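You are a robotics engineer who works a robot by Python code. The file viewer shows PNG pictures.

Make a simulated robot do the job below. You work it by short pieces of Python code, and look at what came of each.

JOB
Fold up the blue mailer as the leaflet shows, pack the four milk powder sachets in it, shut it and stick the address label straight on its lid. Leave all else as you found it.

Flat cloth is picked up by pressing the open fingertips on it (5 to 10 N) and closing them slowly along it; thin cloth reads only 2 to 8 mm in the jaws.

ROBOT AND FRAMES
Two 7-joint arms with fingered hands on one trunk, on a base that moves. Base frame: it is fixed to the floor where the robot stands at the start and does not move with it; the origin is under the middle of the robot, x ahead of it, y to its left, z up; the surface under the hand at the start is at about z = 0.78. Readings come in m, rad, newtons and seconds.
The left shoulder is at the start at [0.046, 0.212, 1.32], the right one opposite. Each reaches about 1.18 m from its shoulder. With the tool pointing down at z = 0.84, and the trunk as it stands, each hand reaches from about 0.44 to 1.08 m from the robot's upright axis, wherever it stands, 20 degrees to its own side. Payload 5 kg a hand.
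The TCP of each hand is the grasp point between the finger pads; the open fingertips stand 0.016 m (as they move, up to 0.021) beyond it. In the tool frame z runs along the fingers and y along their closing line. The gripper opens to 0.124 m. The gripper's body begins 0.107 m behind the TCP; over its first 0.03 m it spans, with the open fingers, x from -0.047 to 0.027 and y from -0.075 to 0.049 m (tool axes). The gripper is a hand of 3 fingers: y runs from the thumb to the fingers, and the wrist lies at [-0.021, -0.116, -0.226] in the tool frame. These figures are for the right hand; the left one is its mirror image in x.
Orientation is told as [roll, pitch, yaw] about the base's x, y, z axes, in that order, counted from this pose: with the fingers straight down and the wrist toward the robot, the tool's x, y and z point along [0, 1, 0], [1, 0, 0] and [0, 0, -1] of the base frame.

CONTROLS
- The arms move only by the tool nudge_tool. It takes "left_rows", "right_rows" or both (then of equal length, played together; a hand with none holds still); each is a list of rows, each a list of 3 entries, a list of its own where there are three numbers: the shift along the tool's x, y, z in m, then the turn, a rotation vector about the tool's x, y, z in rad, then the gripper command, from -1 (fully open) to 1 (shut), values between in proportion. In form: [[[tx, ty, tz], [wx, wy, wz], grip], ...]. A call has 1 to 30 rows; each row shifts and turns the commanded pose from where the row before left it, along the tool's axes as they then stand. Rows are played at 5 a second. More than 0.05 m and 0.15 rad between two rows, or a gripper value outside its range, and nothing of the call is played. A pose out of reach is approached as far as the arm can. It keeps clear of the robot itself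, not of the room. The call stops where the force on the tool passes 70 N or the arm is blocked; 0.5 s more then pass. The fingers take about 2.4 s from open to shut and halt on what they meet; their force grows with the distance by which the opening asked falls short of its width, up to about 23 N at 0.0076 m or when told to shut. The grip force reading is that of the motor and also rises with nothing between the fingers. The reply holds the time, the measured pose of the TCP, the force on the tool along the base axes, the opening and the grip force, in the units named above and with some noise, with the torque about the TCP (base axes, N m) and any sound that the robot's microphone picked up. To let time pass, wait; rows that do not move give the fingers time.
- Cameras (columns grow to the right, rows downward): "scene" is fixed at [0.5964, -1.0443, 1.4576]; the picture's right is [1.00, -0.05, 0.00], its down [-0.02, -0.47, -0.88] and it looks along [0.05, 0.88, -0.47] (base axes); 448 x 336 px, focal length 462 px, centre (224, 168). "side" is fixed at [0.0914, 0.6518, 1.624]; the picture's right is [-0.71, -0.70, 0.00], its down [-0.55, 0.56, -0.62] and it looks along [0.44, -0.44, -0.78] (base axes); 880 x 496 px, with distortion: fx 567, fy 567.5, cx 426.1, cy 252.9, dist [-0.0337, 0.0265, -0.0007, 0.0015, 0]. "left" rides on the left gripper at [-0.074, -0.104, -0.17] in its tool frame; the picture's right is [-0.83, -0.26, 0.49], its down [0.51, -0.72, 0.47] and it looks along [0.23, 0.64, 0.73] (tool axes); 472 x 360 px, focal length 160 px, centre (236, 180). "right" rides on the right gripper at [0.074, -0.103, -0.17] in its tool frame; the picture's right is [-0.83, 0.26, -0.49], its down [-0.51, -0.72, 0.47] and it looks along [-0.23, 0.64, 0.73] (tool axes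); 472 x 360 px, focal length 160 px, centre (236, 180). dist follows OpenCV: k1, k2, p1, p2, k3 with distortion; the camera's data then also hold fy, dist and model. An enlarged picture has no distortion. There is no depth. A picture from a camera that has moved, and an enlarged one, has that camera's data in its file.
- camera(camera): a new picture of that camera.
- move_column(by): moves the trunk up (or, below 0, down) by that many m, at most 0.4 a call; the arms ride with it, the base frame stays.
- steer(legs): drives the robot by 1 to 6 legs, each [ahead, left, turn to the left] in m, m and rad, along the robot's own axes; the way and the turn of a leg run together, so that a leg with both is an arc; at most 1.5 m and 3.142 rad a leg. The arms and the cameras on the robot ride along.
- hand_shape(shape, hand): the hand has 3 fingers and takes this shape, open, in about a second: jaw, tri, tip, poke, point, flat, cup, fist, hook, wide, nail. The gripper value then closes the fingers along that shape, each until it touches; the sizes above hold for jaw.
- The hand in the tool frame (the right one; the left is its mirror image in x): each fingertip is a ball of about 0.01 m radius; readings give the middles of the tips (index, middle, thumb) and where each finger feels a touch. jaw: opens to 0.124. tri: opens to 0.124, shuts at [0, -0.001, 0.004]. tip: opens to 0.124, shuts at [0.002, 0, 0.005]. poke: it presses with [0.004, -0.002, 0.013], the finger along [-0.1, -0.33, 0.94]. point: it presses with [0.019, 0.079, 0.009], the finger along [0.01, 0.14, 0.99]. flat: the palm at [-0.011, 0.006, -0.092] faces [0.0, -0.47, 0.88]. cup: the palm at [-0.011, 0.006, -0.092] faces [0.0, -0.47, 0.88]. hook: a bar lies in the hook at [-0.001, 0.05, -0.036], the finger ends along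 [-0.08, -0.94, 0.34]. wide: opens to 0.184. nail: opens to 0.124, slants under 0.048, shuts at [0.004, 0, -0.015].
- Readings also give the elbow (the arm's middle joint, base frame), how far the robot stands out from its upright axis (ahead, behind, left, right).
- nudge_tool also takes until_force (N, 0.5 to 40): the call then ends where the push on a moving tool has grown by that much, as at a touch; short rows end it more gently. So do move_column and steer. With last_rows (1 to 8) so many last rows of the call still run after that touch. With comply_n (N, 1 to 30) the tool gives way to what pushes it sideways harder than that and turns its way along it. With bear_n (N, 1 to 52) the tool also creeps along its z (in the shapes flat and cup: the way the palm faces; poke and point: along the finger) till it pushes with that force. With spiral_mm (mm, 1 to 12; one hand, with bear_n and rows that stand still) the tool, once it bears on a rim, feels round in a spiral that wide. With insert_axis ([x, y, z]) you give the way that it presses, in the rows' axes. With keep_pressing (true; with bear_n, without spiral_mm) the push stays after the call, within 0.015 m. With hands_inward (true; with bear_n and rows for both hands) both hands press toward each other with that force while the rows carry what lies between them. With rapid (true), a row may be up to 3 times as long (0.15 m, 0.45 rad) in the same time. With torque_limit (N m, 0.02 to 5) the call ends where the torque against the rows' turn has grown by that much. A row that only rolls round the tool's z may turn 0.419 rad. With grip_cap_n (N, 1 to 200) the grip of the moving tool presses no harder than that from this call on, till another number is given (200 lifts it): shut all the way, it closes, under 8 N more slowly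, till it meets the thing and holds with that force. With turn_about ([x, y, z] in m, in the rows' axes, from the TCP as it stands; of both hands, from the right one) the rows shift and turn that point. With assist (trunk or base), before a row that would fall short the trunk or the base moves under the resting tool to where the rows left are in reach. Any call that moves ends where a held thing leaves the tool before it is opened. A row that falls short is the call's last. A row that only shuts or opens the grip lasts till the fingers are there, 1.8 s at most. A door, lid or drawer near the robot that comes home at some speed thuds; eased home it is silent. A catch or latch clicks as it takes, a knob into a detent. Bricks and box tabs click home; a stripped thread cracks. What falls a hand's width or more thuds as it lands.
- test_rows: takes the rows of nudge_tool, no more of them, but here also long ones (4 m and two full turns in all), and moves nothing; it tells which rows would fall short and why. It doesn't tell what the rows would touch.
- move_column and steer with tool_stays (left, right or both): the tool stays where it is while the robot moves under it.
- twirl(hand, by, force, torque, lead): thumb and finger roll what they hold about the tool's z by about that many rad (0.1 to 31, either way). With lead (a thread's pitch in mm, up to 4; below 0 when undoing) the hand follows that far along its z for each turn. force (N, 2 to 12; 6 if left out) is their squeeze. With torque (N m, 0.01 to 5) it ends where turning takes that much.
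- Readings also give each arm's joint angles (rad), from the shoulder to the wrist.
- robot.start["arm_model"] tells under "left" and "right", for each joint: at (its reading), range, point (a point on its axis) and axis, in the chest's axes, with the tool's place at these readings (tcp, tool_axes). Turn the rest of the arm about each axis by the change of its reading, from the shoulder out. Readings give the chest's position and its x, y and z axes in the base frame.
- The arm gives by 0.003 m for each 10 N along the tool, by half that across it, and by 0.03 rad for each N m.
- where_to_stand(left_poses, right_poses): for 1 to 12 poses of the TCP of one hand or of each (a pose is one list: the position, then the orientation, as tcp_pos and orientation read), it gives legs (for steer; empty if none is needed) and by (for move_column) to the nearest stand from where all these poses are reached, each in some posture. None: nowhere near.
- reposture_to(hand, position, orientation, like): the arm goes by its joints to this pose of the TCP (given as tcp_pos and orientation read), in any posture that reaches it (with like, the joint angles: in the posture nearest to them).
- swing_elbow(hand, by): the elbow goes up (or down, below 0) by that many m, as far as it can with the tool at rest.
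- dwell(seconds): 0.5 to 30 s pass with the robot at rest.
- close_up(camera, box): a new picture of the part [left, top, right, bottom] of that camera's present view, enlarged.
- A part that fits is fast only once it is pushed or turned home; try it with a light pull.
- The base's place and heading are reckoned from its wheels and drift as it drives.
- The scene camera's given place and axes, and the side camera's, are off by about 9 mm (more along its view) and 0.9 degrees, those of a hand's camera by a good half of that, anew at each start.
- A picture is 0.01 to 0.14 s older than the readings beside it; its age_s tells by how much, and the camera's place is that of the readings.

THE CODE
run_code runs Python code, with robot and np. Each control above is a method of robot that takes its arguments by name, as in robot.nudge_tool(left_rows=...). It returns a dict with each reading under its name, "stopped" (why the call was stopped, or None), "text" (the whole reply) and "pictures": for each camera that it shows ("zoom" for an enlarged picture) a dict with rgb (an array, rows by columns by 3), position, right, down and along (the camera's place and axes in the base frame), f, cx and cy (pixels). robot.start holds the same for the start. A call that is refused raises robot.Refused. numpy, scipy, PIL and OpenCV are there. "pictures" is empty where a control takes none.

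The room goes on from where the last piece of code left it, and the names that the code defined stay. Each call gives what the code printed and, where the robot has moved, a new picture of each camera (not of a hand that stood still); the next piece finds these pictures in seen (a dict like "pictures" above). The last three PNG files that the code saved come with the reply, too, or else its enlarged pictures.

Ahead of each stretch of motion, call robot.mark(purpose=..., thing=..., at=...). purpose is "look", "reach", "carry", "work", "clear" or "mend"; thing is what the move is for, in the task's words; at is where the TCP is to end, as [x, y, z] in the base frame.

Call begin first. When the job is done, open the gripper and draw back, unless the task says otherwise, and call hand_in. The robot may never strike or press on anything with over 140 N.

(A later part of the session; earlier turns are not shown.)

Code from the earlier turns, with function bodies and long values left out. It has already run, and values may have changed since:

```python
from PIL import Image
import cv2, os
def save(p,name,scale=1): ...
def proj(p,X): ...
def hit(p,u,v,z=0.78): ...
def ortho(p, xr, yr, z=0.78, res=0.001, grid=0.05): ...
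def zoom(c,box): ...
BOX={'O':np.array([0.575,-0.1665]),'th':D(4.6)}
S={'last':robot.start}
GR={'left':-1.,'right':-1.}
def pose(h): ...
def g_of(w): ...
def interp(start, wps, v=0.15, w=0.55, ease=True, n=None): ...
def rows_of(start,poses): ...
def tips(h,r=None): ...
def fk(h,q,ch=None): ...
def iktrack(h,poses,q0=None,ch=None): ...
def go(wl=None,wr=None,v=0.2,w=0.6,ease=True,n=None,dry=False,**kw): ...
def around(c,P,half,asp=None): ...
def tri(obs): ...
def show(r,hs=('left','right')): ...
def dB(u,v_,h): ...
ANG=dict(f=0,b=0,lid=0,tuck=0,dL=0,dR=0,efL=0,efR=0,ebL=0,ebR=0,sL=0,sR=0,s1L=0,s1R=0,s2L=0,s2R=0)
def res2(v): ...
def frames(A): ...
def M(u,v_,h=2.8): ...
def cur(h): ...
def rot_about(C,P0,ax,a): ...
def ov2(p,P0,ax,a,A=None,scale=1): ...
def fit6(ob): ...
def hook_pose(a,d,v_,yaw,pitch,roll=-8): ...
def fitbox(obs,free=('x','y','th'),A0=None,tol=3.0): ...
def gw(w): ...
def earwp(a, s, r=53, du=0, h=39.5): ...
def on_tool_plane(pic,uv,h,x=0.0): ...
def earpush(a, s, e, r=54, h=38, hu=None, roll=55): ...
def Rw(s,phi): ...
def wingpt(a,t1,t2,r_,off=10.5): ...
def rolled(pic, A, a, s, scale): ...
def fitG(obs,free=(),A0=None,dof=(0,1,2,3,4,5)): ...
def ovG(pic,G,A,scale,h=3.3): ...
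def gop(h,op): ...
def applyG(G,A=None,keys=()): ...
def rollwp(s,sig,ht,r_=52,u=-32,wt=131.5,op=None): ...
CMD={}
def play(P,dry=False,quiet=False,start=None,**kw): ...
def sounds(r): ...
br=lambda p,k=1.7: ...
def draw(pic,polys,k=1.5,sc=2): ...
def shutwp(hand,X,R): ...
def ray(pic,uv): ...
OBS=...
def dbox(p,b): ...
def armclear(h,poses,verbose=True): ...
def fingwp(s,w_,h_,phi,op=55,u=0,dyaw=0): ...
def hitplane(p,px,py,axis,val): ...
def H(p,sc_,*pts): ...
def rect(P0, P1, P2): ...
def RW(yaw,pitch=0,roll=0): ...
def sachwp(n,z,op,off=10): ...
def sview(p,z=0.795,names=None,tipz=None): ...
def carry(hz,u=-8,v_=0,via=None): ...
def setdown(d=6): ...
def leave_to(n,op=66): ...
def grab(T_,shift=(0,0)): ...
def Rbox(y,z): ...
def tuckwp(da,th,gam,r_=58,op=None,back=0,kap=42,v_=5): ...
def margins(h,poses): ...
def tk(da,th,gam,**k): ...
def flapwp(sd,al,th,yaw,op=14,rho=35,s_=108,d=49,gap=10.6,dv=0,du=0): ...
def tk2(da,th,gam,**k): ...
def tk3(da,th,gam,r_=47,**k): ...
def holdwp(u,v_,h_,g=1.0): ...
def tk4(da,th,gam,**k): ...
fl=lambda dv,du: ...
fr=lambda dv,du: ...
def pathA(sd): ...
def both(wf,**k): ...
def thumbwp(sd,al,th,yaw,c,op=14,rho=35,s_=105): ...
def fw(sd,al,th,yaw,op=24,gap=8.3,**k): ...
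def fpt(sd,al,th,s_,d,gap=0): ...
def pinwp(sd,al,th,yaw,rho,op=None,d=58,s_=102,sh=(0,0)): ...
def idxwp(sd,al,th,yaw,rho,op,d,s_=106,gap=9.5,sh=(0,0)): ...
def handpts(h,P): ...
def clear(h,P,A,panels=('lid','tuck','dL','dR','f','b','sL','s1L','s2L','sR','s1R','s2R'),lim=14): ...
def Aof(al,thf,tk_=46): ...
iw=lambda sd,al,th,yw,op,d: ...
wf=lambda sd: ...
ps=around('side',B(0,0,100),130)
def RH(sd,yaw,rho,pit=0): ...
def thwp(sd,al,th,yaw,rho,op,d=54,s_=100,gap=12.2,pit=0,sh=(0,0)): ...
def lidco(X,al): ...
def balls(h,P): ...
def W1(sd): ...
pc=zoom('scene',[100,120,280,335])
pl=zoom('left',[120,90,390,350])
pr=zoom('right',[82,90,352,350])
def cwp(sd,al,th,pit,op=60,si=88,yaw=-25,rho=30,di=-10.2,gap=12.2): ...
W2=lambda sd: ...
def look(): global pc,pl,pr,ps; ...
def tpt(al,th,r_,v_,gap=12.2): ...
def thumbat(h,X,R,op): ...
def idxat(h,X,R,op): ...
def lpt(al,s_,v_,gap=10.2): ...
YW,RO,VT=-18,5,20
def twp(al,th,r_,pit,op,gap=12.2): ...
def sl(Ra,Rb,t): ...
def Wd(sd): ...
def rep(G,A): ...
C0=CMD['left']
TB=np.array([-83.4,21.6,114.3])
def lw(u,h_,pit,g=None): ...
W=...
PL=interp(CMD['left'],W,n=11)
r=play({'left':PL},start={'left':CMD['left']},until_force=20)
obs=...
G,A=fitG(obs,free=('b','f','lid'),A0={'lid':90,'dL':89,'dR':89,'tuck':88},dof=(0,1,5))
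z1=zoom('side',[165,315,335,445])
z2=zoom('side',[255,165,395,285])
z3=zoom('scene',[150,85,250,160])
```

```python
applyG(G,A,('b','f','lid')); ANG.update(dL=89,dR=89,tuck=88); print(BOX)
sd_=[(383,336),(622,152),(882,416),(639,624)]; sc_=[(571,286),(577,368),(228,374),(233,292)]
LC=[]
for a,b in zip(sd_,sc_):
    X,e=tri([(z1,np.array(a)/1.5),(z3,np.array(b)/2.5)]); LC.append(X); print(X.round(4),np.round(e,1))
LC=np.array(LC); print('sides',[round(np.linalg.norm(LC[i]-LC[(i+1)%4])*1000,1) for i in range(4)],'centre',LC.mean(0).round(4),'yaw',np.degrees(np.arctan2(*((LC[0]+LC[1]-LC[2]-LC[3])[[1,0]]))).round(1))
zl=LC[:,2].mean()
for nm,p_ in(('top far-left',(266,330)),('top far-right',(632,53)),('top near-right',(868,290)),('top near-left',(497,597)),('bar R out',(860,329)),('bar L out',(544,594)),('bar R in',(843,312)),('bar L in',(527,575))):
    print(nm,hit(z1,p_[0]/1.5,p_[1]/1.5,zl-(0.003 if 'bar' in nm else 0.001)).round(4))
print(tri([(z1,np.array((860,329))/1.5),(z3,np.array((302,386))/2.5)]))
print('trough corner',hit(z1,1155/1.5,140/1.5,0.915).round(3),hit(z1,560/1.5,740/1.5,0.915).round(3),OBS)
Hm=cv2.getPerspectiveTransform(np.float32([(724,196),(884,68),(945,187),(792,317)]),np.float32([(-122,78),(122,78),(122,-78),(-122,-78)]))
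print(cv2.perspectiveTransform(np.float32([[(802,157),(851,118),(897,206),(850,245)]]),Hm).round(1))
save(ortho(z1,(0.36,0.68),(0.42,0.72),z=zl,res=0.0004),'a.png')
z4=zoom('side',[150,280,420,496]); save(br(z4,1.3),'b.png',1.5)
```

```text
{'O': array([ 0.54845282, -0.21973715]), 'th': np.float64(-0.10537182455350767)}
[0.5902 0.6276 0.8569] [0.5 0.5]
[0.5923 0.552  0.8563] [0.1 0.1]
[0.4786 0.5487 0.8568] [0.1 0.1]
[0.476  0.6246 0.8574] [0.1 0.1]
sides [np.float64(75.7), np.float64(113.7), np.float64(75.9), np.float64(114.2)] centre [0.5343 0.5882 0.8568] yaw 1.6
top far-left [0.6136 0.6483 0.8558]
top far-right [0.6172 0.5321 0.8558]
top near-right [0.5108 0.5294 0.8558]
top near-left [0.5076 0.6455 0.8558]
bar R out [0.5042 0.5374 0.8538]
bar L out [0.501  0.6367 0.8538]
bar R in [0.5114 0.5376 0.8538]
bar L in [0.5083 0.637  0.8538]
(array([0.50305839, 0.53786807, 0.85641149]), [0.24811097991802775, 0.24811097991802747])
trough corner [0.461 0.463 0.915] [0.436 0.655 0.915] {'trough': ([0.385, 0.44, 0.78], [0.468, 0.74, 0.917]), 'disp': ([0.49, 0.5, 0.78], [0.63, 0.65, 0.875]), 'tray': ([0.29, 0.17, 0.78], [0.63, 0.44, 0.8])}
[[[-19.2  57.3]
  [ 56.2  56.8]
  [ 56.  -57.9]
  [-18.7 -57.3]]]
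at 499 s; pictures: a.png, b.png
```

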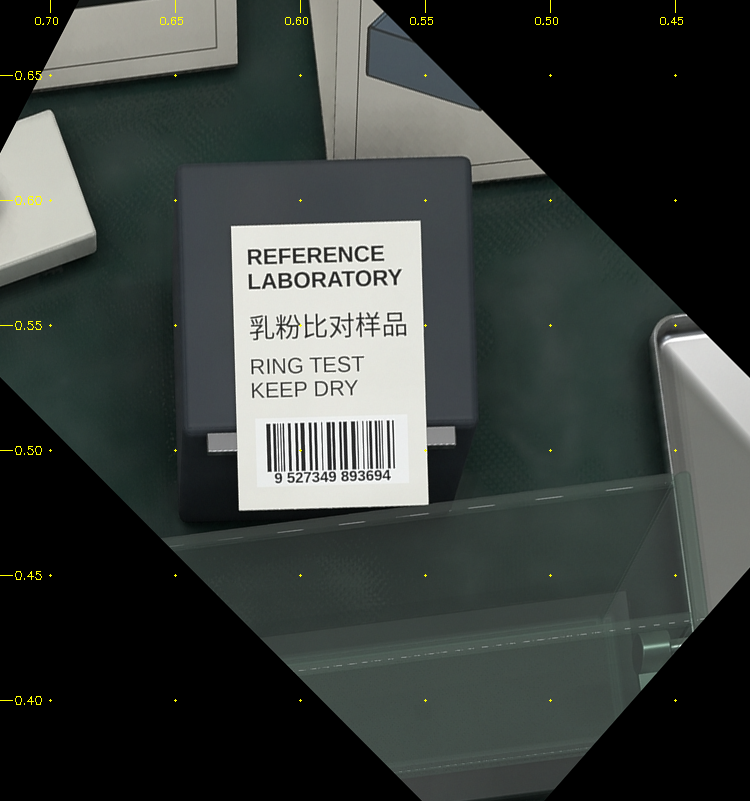

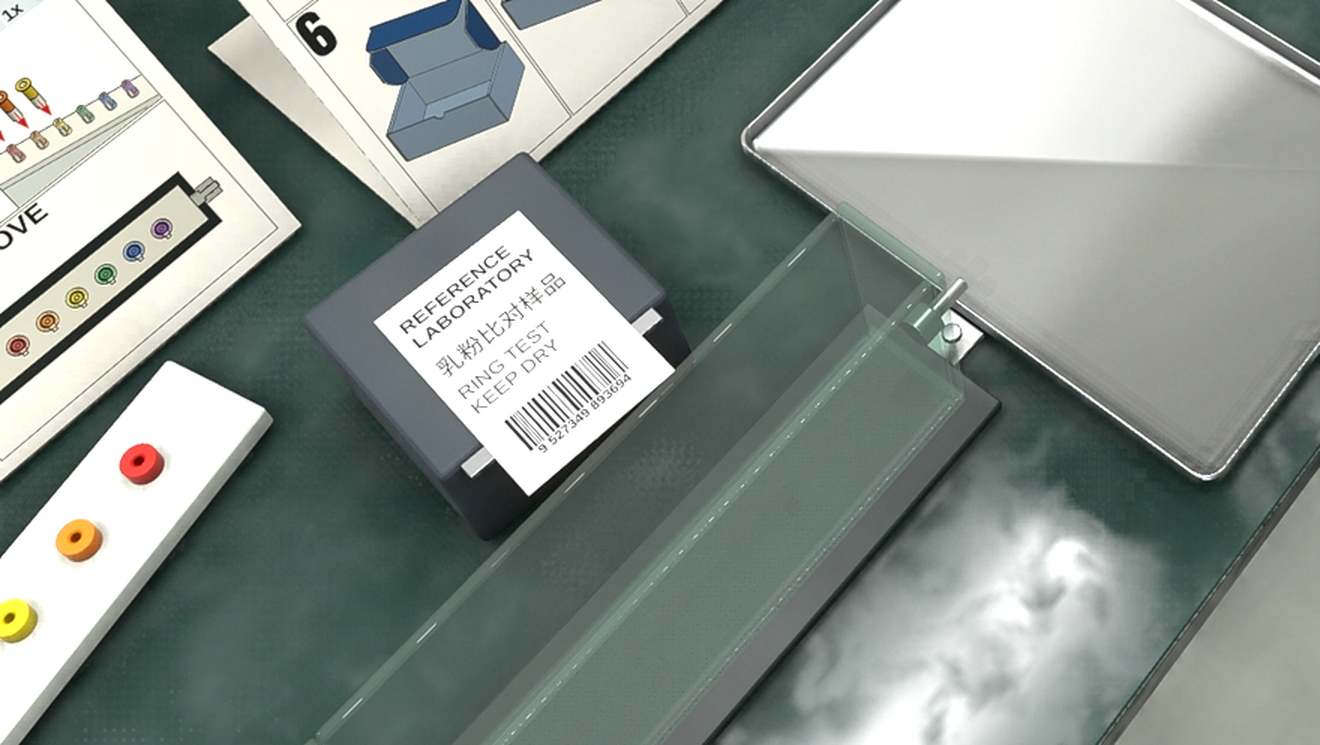

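```python
print(np.round(robot.start['arm_model']['left']['range'],2)); print(np.round(S['last']['left_joint angles'],2),np.round(S['last']['right_joint angles'],2))
print([k for k in robot.start]); print(robot.start['left_tcp_pos'],robot.start['right_tcp_pos'],robot.start['right_orientation'])
pL,RL=pose('left')
Wp=[(pL+[0,0.005,0.05],RW(-28),g_of(0.1)),(np.array([0.50,0.05,1.0]),RW(-50),-1),(np.array([0.49,0.42,1.02]),RW(-80),-1),(np.array([0.489,0.587,0.98]),RW(-88.4),-1),(np.array([0.489,0.587,0.862]),RW(-88.4),-1)]
P_=interp(cur('left'),Wp,0.2,0.5)
rg=np.array(robot.start['arm_model']['left']['range'])
for (q,e),w in list(zip(iktrack('left',P_),P_))[::3]: print(w[0].round(2),np.round(q,2),np.minimum(q-rg[:,0],rg[:,1]-q).min().round(2),round(e,4),fk('left',q)[2][3].round(2))
armclear('left',P_)
```

```text
[[-1.15  2.97]
 [-0.4   2.57]
 [-2.57  2.57]
 [ 0.03  2.51]
 [-2.86  2.86]
 [-2.01  2.01]
 [-3.    3.  ]]
[ 1.59  0.21 -1.94  1.88  0.65 -1.09  1.65] [ 1.03  0.8  -1.14  1.22  2.23 -1.21 -1.34]
['stopped', 'text', 'clock', 'left_tcp_pos', 'left_orientation', 'left_ft_force', 'left_wrist_torque', 'left_width', 'left_finger_force', 'left_shape', 'left_fingertips', 'left_joint angles', 'left_elbow', 'right_tcp_pos', 'right_orientation', 'right_ft_force', 'right_wrist_torque', 'right_width', 'right_finger_force', 'right_shape', 'right_fingertips', 'right_joint angles', 'right_elbow', 'trunk travel left (down, up)', 'robot x, y, heading', 'stands out', 'chest position', 'chest axes', 'pictures', 'arm_model']
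[0.3918, 0.456, 1.0141] [0.6453, -0.0123, 1.0491] [-0.001, -0.001, -0.001]
[ 0.52 -0.22  0.9 ] [ 1.62  0.2  -1.94  1.9   0.66 -1.11  1.63] 0.61 0.0 [0.49 0.28 1.28]
[ 0.52 -0.19  0.96] [ 1.74  0.26 -1.95  2.02  0.68 -1.1   1.51] 0.49 0.0 [0.49 0.3  1.34]
[ 0.51 -0.06  0.99] [ 1.85  0.56 -2.04  2.21  0.7  -0.89  1.28] 0.3 0.0 [0.44 0.44 1.38]
[0.5  0.07 1.  ] [ 2.04  0.86 -2.25  2.29  0.85 -0.59  0.87] 0.23 0.0001 [0.34 0.56 1.43]
[0.49 0.19 1.01] [ 2.32  1.05 -2.56  2.24  1.46 -0.37  0.02] 0.0 0.0002 [0.25 0.62 1.47]
[0.49 0.31 1.02] [ 2.35  1.33 -2.52  2.11  1.99 -0.66 -0.83] 0.05 0.0001 [0.15 0.67 1.41]
[0.49 0.43 1.02] [ 2.36  1.47 -2.47  1.91  2.17 -0.98 -1.28] 0.09 0.0 [0.09 0.69 1.38]
[0.49 0.57 1.  ] [ 2.33  1.49 -2.48  1.61  2.3  -1.2  -1.67] 0.08 0.0 [0.09 0.69 1.37]
[0.49 0.59 0.92] [ 2.15  1.38 -2.53  1.49  2.46 -1.09 -1.9 ] 0.03 0.0 [0.13 0.68 1.38]
{'trough': 74, 'disp': 112, 'tray': 273} elbow [0.17 0.67 1.37] wrist [0.51 0.7  1.09] q [ 2.    1.31 -2.53  1.42  2.58 -1.01 -2.03] err 0.0002
at 499 s; pictures: none, as the robot has not moved
```

```python
pR,RR=pose('right')
WL=[(pL+[0,0.005,0.055],RW(-28),g_of(0.1)),(np.array([0.50,0.05,1.0]),RW(-46),-1),(np.array([0.49,0.40,1.02]),RW(-76),-1),(np.array([0.489,0.587,0.985]),RW(-88.4),-1)]
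Rpk=RW(40,-10)
WR=[(pR+dB(16,-4,30),RR,GR['right']),(pR+dB(18,-40,125),sl(RR,Rpk,0.2),g_of(0.08)),(np.array([0.56,-0.42,1.02]),sl(RR,Rpk,0.7),-1),(np.array([0.46,-0.48,1.03]),Rpk,-1)]
st={'left':cur('left'),'right':cur('right')}
PL=interp(st['left'],WL,n=24); PR=interp(st['right'],WR,n=17); PR+=[PR[-1]]*7
print(max(np.linalg.norm(x[0]) for x in rows_of(st['left'],PL)))
margins('right',PR[:17:3])
print([clear('right',w,{},lim=10) for w in PR[:9]]); print([clear('left',w,{},lim=10) for w in PL[:4]])
dn=interp(PL[-1],[(np.array([0.489,0.587,0.862]),RW(-88.4),-1)],n=5)
t=robot.test_rows(left_rows=rows_of(st['left'],PL+dn)); print(t['text'][:700])
t=robot.test_rows(right_rows=rows_of(st['right'],PR)); print(t['text'][:300])
```

```text
0.04879130290367086
   [98.  8. 71.] q [ 1.05  0.8  -1.14  1.21  2.23 -1.22 -1.33] min margin 0.63 4 err 0.0001 elbow [ 0.3  -0.53  1.14] wrist [ 0.7  -0.41  1.01]
   [109. -12. 151.] q [ 1.11  0.91 -1.12  1.37  2.22 -1.16 -1.17] min margin 0.65 4 err 0.0001 elbow [ 0.28 -0.57  1.18] wrist [ 0.69 -0.43  1.1 ]
   [105. -59. 204.] q [ 1.12  1.07 -1.1   1.54  2.18 -1.04 -1.02] min margin 0.68 4 err 0.0001 elbow [ 0.23 -0.62  1.22] wrist [ 0.65 -0.47  1.16]
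   [  68. -145.  230.] q [ 1.06  1.31 -1.08  1.72  2.17 -0.89 -0.96] min margin 0.69 4 err 0.0002 elbow [ 0.15 -0.66  1.28] wrist [ 0.56 -0.54  1.2 ]
   [  16. -216.  243.] q [ 0.98  1.55 -1.09  1.88  2.2  -0.69 -0.93] min margin 0.63 3 err 0.0002 elbow [ 0.06 -0.69  1.35] wrist [ 0.47 -0.58  1.22]
   [ -51. -263.  250.] q [ 0.92  1.79 -1.17  2.06  2.25 -0.45 -0.96] min margin 0.45 3 err 0.0001 elbow [-0.02 -0.68  1.43] wrist [ 0.37 -0.59  1.23]
[{'index-lid': 8, 'index-b': 6, 'thumb-b': 6}, {}, {}, {}, {}, {}, {}, {}, {}]
[{}, {}, {}, {}]
every row is in reach
left fingertips at the last pose, as now bent (base frame): [[0.481, 0.531, 0.856], [0.506, 0.532, 0.855], [0.487, 0.647, 0.856]]
every row is in reach
right fingertips at the last pose, as now bent (base frame): [[0.487, -0.447, 1.034], [0.503, -0.466, 1.033], [0.431, -0.505, 1.02]]
at 499 s; pictures: scene, side
```

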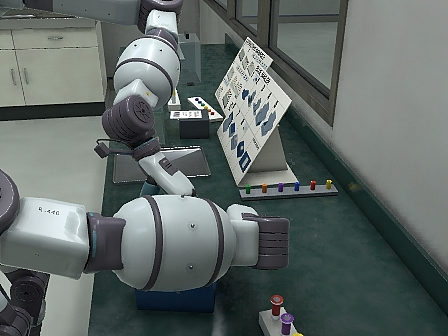

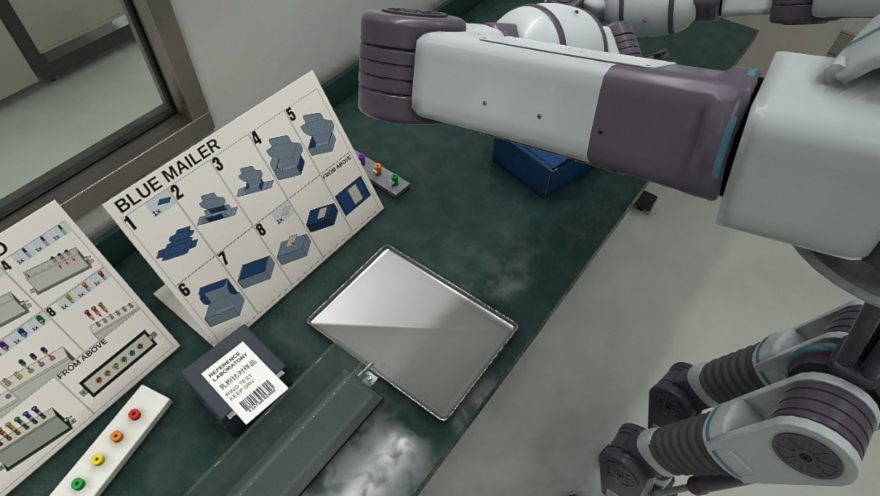

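```python
robot.mark(purpose='reach',thing='address label',at=PL[-1][0].tolist())
r=play({'left':PL,'right':PR},start=st)
if not r['stopped']:
    r=robot.hand_shape(shape='tip',hand='left'); S['last']=r; GR['left']=-1
    print(r['left_fingertips'],r['left_width'],np.round(r['left_joint angles'],2),r['left_elbow'],r['left_tcp_pos'],np.degrees(r['left_orientation']).round(1))
pl=around('left',np.array([0.52,0.588,0.857]),90); z3=zoom('scene',[140,45,260,160]); pc=zoom('scene',[115,215,245,320])
save(br(pl,1.2),'a.png',2.5); save(br(z3,1.2),'b.png',2.5); save(br(pc,1.3),'c.png',2.5)
```

```text
t 505.3 stopped: None
  left box [-146.3  797.7  203.4] ori [ -0.1  -0.1 -88.2] F(box) [-0.2 -0.   0.7] w 0.1179 gf 0.1 idx [-145.1  728.8  198.9] thumb [-156.4  870.   201.5]
  right box [ -58.8 -269.   251.2] ori [ 0.2 -9.9 39.9] F(box) [ 0.2 -0.5 -0.7] w 0.1164 gf 0.1 idx [ -16.4 -211.2  260.4] thumb [-108.1 -319.9  236.5]
[[0.0006, 0.0645, 0.0056], [0.0131, -0.0044, -0.0545], [-0.0002, -0.073, 0.0018]] 0.1128 [ 1.82  1.48 -1.99  1.53  2.28 -1.26 -1.73] [0.0896, 0.682, 1.3558] [0.4869, 0.5889, 0.9831] [ -0.2  -0.1 -88.2]
at 509 s; pictures: scene, right, left, side, a.png, b.png, c.png
```

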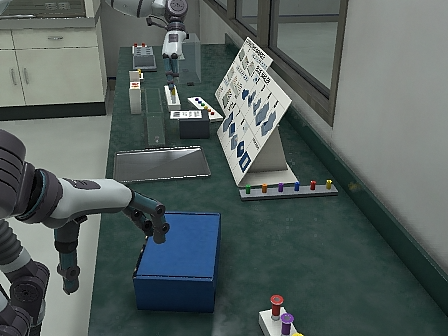

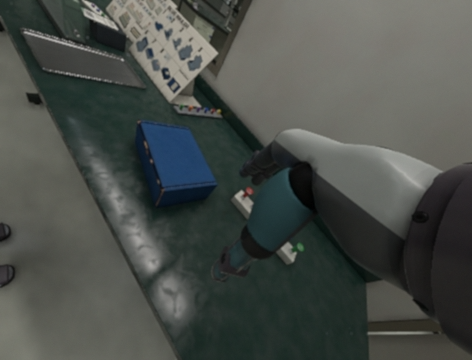

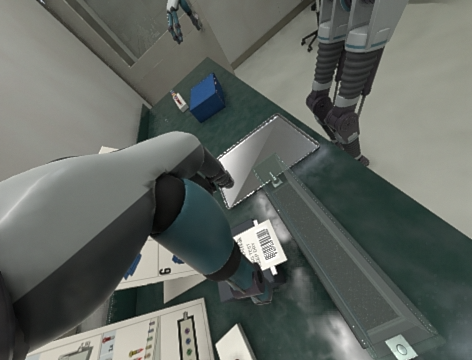

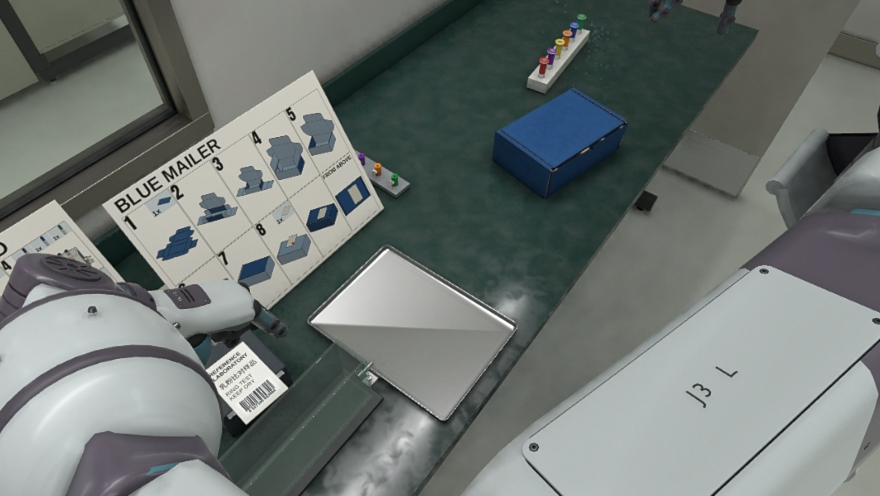

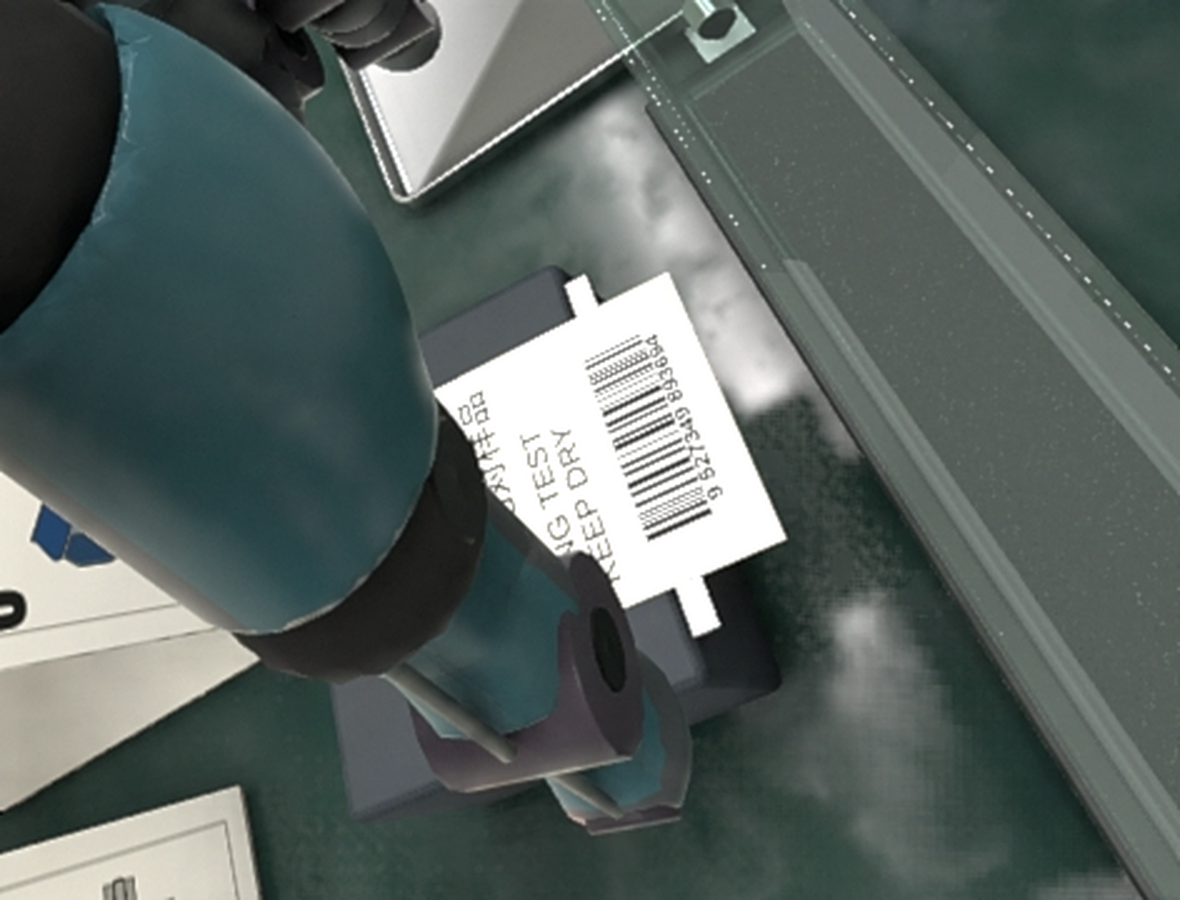

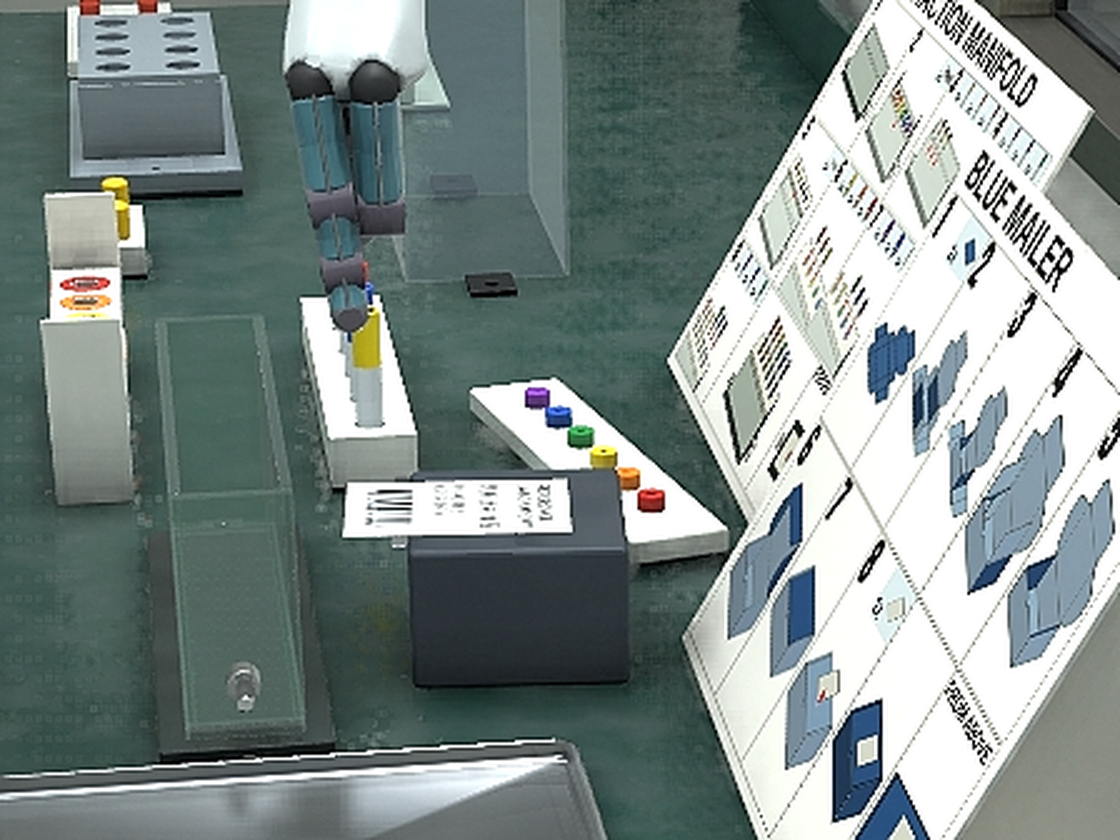

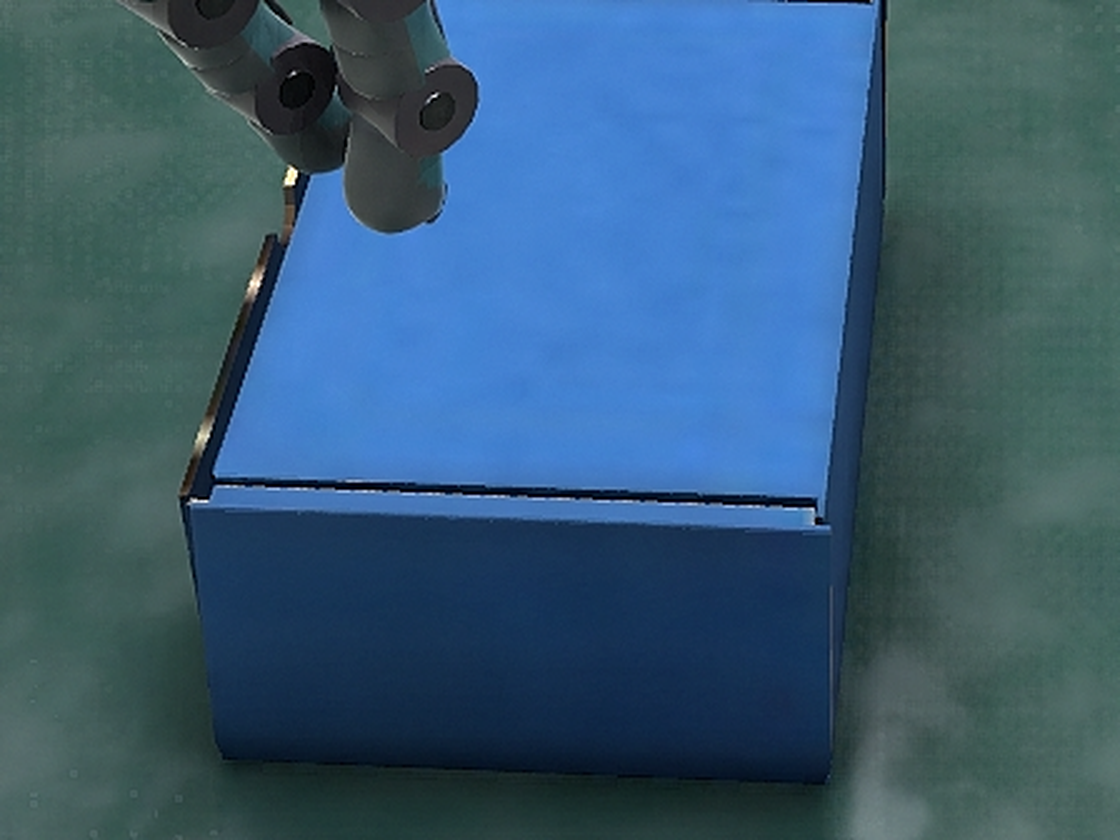

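```python
print(tips('left').round(4))
for a,b,c in(((668,272),(343,536),(882,416)),((787,539),(348,482),(639,624))):
    a=np.array(a)/2.5;b=np.array(b)/2.5;c=np.array(c)/1.5
    print('L+scene',*[np.round(x,4) for x in tri([(pl,a),(z3,b)])],'L+side',*[np.round(x,4) for x in tri([(pl,a),(z1,c)])],'L@z',hit(pl,*a,0.8568).round(4))
for a in((584,275),(720,627)): print('bar',hit(pl,*(np.array(a)/2.5),0.856).round(4))
z5=zoom('scene',[155,60,195,90]); z6=zoom('side',[235,295,315,355])
def dots(p,X,sc,k=1.3):
    im=np.array(Image.fromarray(br(p,k)).resize((int(p['rgb'].shape[1]*sc),int(p['rgb'].shape[0]*sc)),Image.LANCZOS))
    for x,r_ in X:
        c=proj(p,x)*sc; rr=r_*p['f']/((x-p['position'])@p['along'])*sc
        cv2.circle(im,(int(c[0]*16),int(c[1]*16)),int(rr*16),(255,255,0),1,cv2.LINE_AA,4)
    return im
T=tips('left'); X=[(T[0],0.0095),(T[2],0.0105)]
save(dots(z5,X,2),'a.png'); save(dots(z6,X,1.2),'b.png')
z7=zoom('left',[170,130,330,330]); save(dots(z7,X,2,1.6),'c.png')
```

```text
[[0.4895 0.5244 0.9776]
 [0.5    0.5938 1.0376]
 [0.4844 0.6619 0.9812]]
L+scene [0.4794 0.5505 0.8565] [0.9728 0.9728] L+side [0.4818 0.5477 0.8502] [0.1147 0.1147] L@z [0.4803 0.5507 0.8568]
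L+scene [0.4772 0.626  0.8574] [0.4799 0.4799] L+side [0.4793 0.6245 0.8503] [0.3681 0.3681] L@z [0.4778 0.626  0.8568]
bar [0.5051 0.5397 0.856 ]
bar [0.5018 0.6383 0.856 ]
at 514 s; pictures: a.png, b.png, c.png
```

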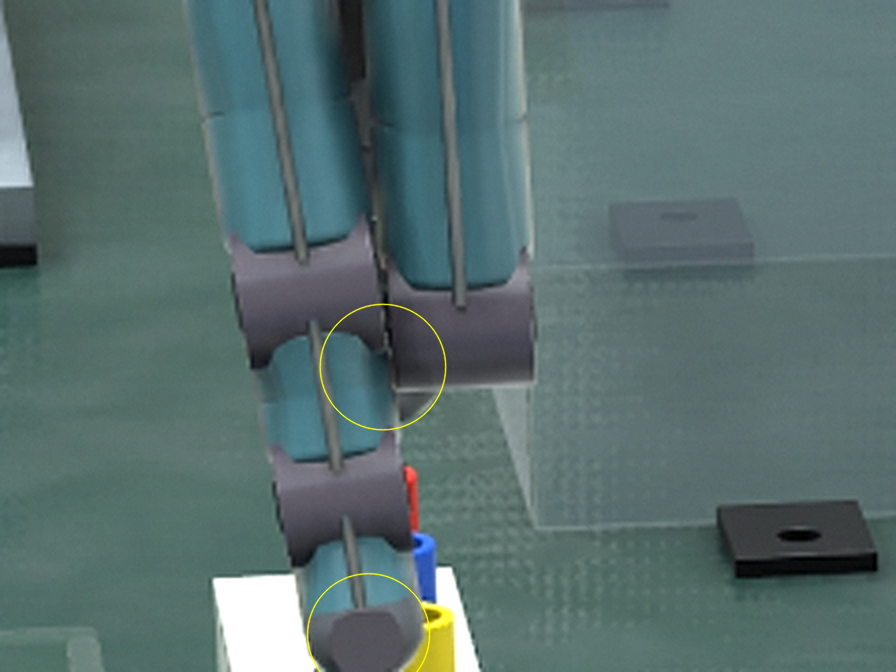

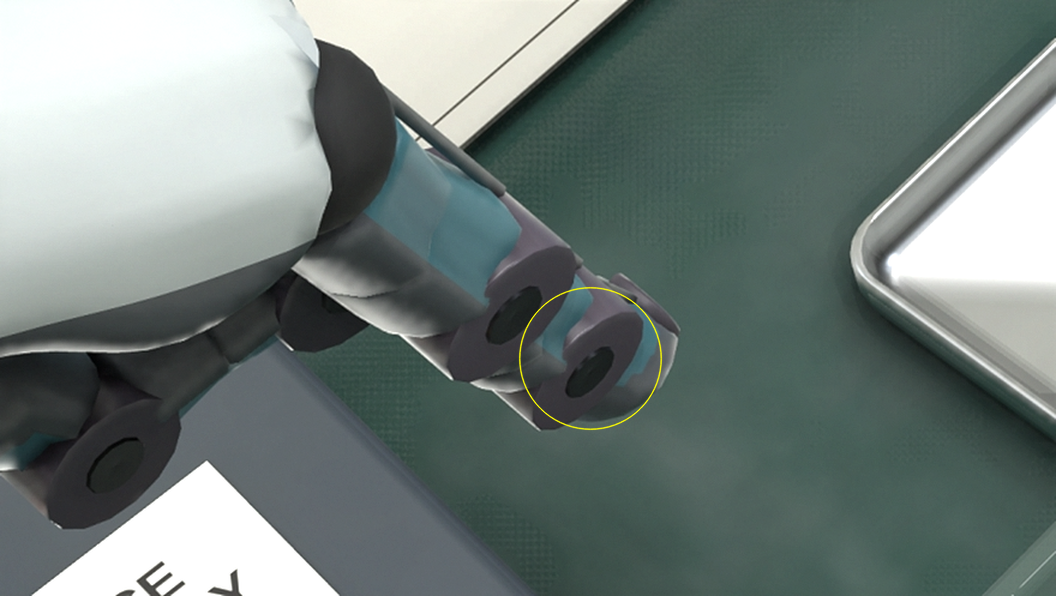

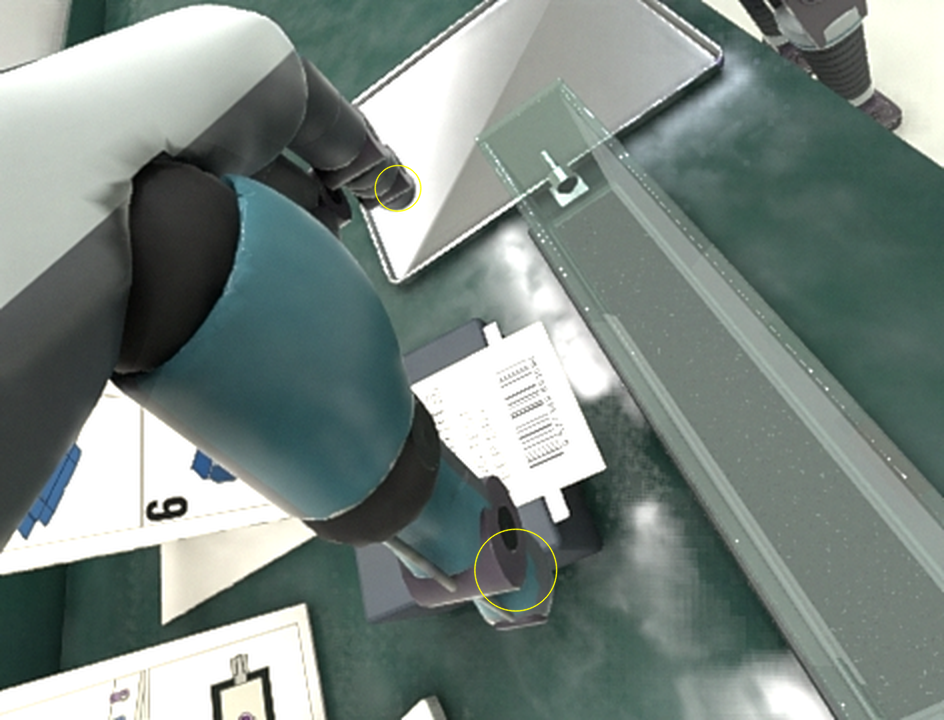

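```python
LG=np.array([0.4897,0.5886,0.857]); RLb=RW(-88.4,0)
tg=(LG-RLb@np.array([0.3,-3.3,4.0])/1000,RLb,g_of(0.098))
print(tg[0].round(4))
robot.mark(purpose='reach',thing='address label',at=tg[0].tolist())
r=go(wl=[tg],n=9,grip_cap_n=4)
print(r['left_fingertips'],tips('left').round(4))
pl=around('left',np.array([0.50,0.588,0.857]),90); z3=zoom('scene',[155,90,215,135]); z6=around('side',LG,60)
T=tips('left'); X=[(T[0],0.0095),(T[2],0.0105)]
save(dots(pl,X,2.2,1.1),'a.png'); save(dots(z3,X,2.2),'b.png'); save(dots(z6,X,1.2),'c.png')
```

```text
[0.4895 0.5853 0.861 ]
t 516.5 stopped: None
  left box [-141.1  794.1   80.8] ori [ -0.2  -0.1 -88.2] F(box) [ 0.2 -1.1  0.6] w 0.098 gf 0.2 idx [-134.   737.3   76.2] thumb [-148.8  852.7   76.7]
[[-0.0007, 0.0572, 0.0047], [0.0129, -0.0048, -0.0568], [0.0003, -0.0591, 0.004]] [[0.4927 0.5276 0.8562]
 [0.5046 0.5901 0.9176]
 [0.4902 0.6439 0.8567]]
at 520 s; pictures: scene, left, side, a.png, b.png, c.png
```

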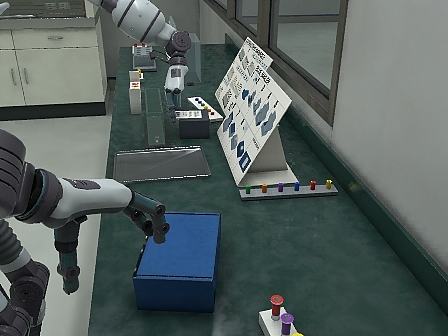

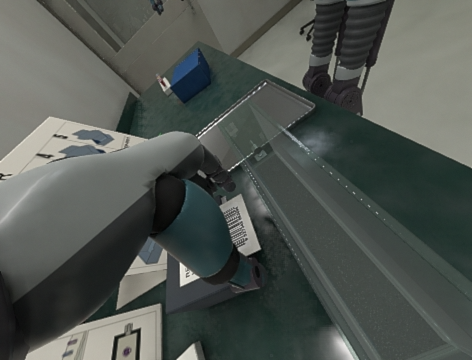

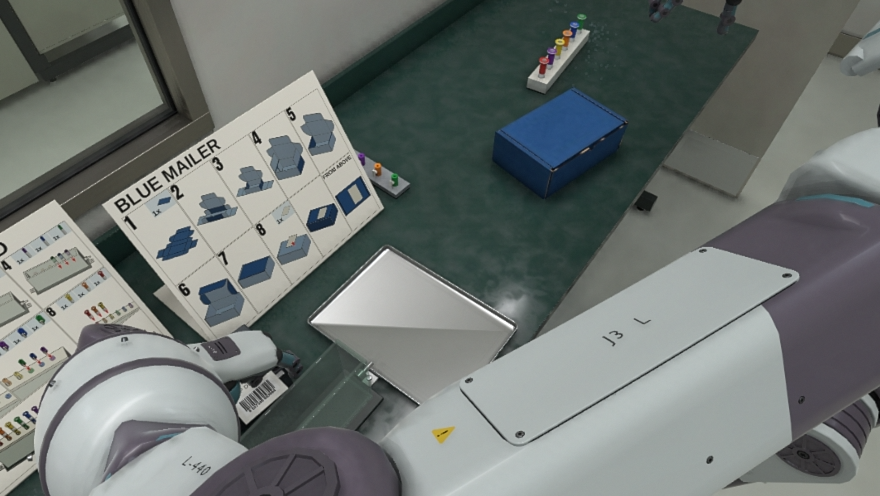

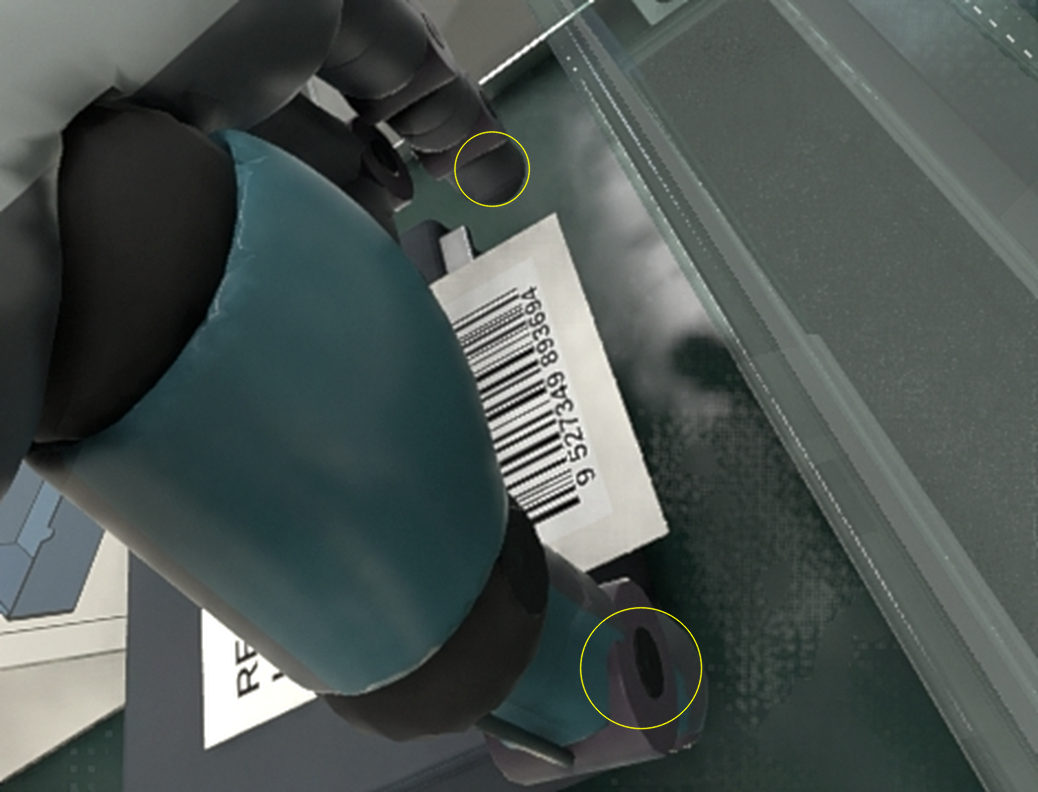

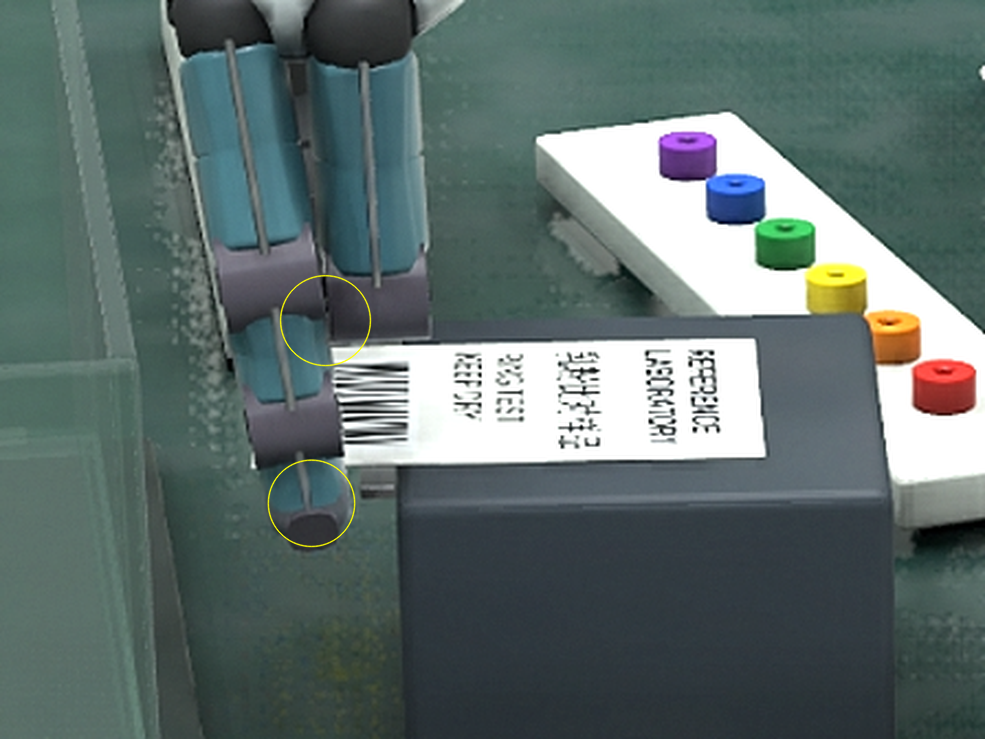

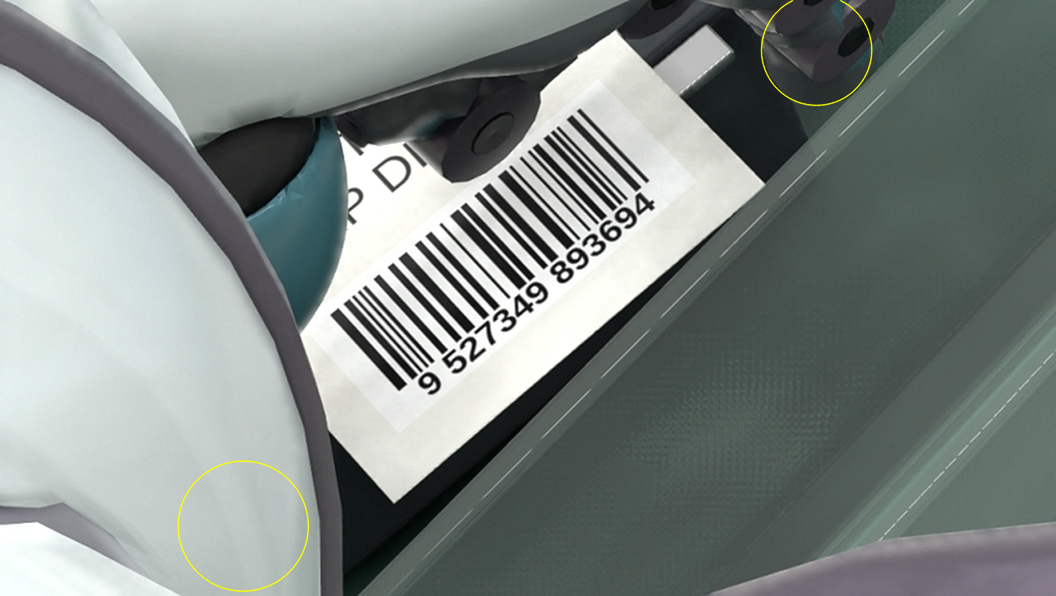

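```python
for z_ in(0.854,0.857,0.860):
    a=hit(pl,555/2.2,213/2.2,z_); b=hit(pl,668/2.2,533/2.2,z_); c=hit(pl,205/2.2,748/2.2,z_); print(z_,a.round(4),b.round(4),c.round(4),np.linalg.norm(a-b).round(4),np.linalg.norm(c-b).round(4))
print(tri([(pl,(555/2.2,213/2.2)),(z3,(251/2.2,467/2.2))]),tri([(pl,(205/2.2,748/2.2)),(z3,(756/2.2,338/2.2))]))
```

```text
0.854 [0.4808 0.5477 0.854 ] [0.4787 0.6245 0.854 ] [0.5935 0.6278 0.854 ] 0.0768 0.1149
0.857 [0.4798 0.5499 0.857 ] [0.4777 0.6254 0.857 ] [0.5905 0.6286 0.857 ] 0.0755 0.1129
0.86 [0.4788 0.5521 0.86  ] [0.4767 0.6262 0.86  ] [0.5875 0.6294 0.86  ] 0.0741 0.1109
(array([0.47914146, 0.54963291, 0.85658774]), [0.7738551747491095, 0.7738551747489224]) (array([0.59072754, 0.62856762, 0.85678512]), [0.0034681534062466434, 0.0034681534064241798])
at 520 s; pictures: none, as the robot has not moved
```

```python
C0=CMD['left']; w=(C0[0]+np.array([-0.0013,0.002,0]),C0[1],g_of(0.070))
PL=interp(C0,[(w[0],w[1],g_of(0.084)),w],n=6,ease=False)+[w]*2
r=play({'left':PL},start={'left':C0},grip_cap_n=4)
print(r['left_fingertips'],tips('left').round(4))
pl=around('left',np.array([0.50,0.588,0.857]),90); z3=zoom('scene',[155,90,215,135]); z6=around('side',LG,60)
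T=tips('left'); X=[(T[0],0.0095),(T[2],0.0105)]
save(dots(pl,X,2.2,1.1),'a.png'); save(dots(z3,X,2.2),'b.png'); save(dots(z6,X,1.2),'c.png')
```

```text
t 524.4 stopped: None
  left box [-142.7  795.1   82. ] ori [ -0.2  -0.1 -88.2] F(box) [-0.8 -2.4  0.6] w 0.072 gf 3.8 idx [-137.1  750.3   77.4] thumb [-149.3  841.9   78.1]
    touch [[-138.0, 757.7, 75.6], None, [-148.2, 832.6, 76.6]]
   {'left_mean force': [0.08, -1.04, 0.19], 'right_mean force': [0.22, 0.14, -0.16]}
[[-0.0006, 0.0452, 0.0047], [0.0126, -0.0044, -0.0655], [-0.0002, -0.0472, 0.0038]] [[0.491  0.5408 0.8574]
 [0.5029 0.5909 0.9275]
 [0.4885 0.6332 0.8581]]
at 528 s; pictures: scene, left, side, a.png, b.png, c.png
```

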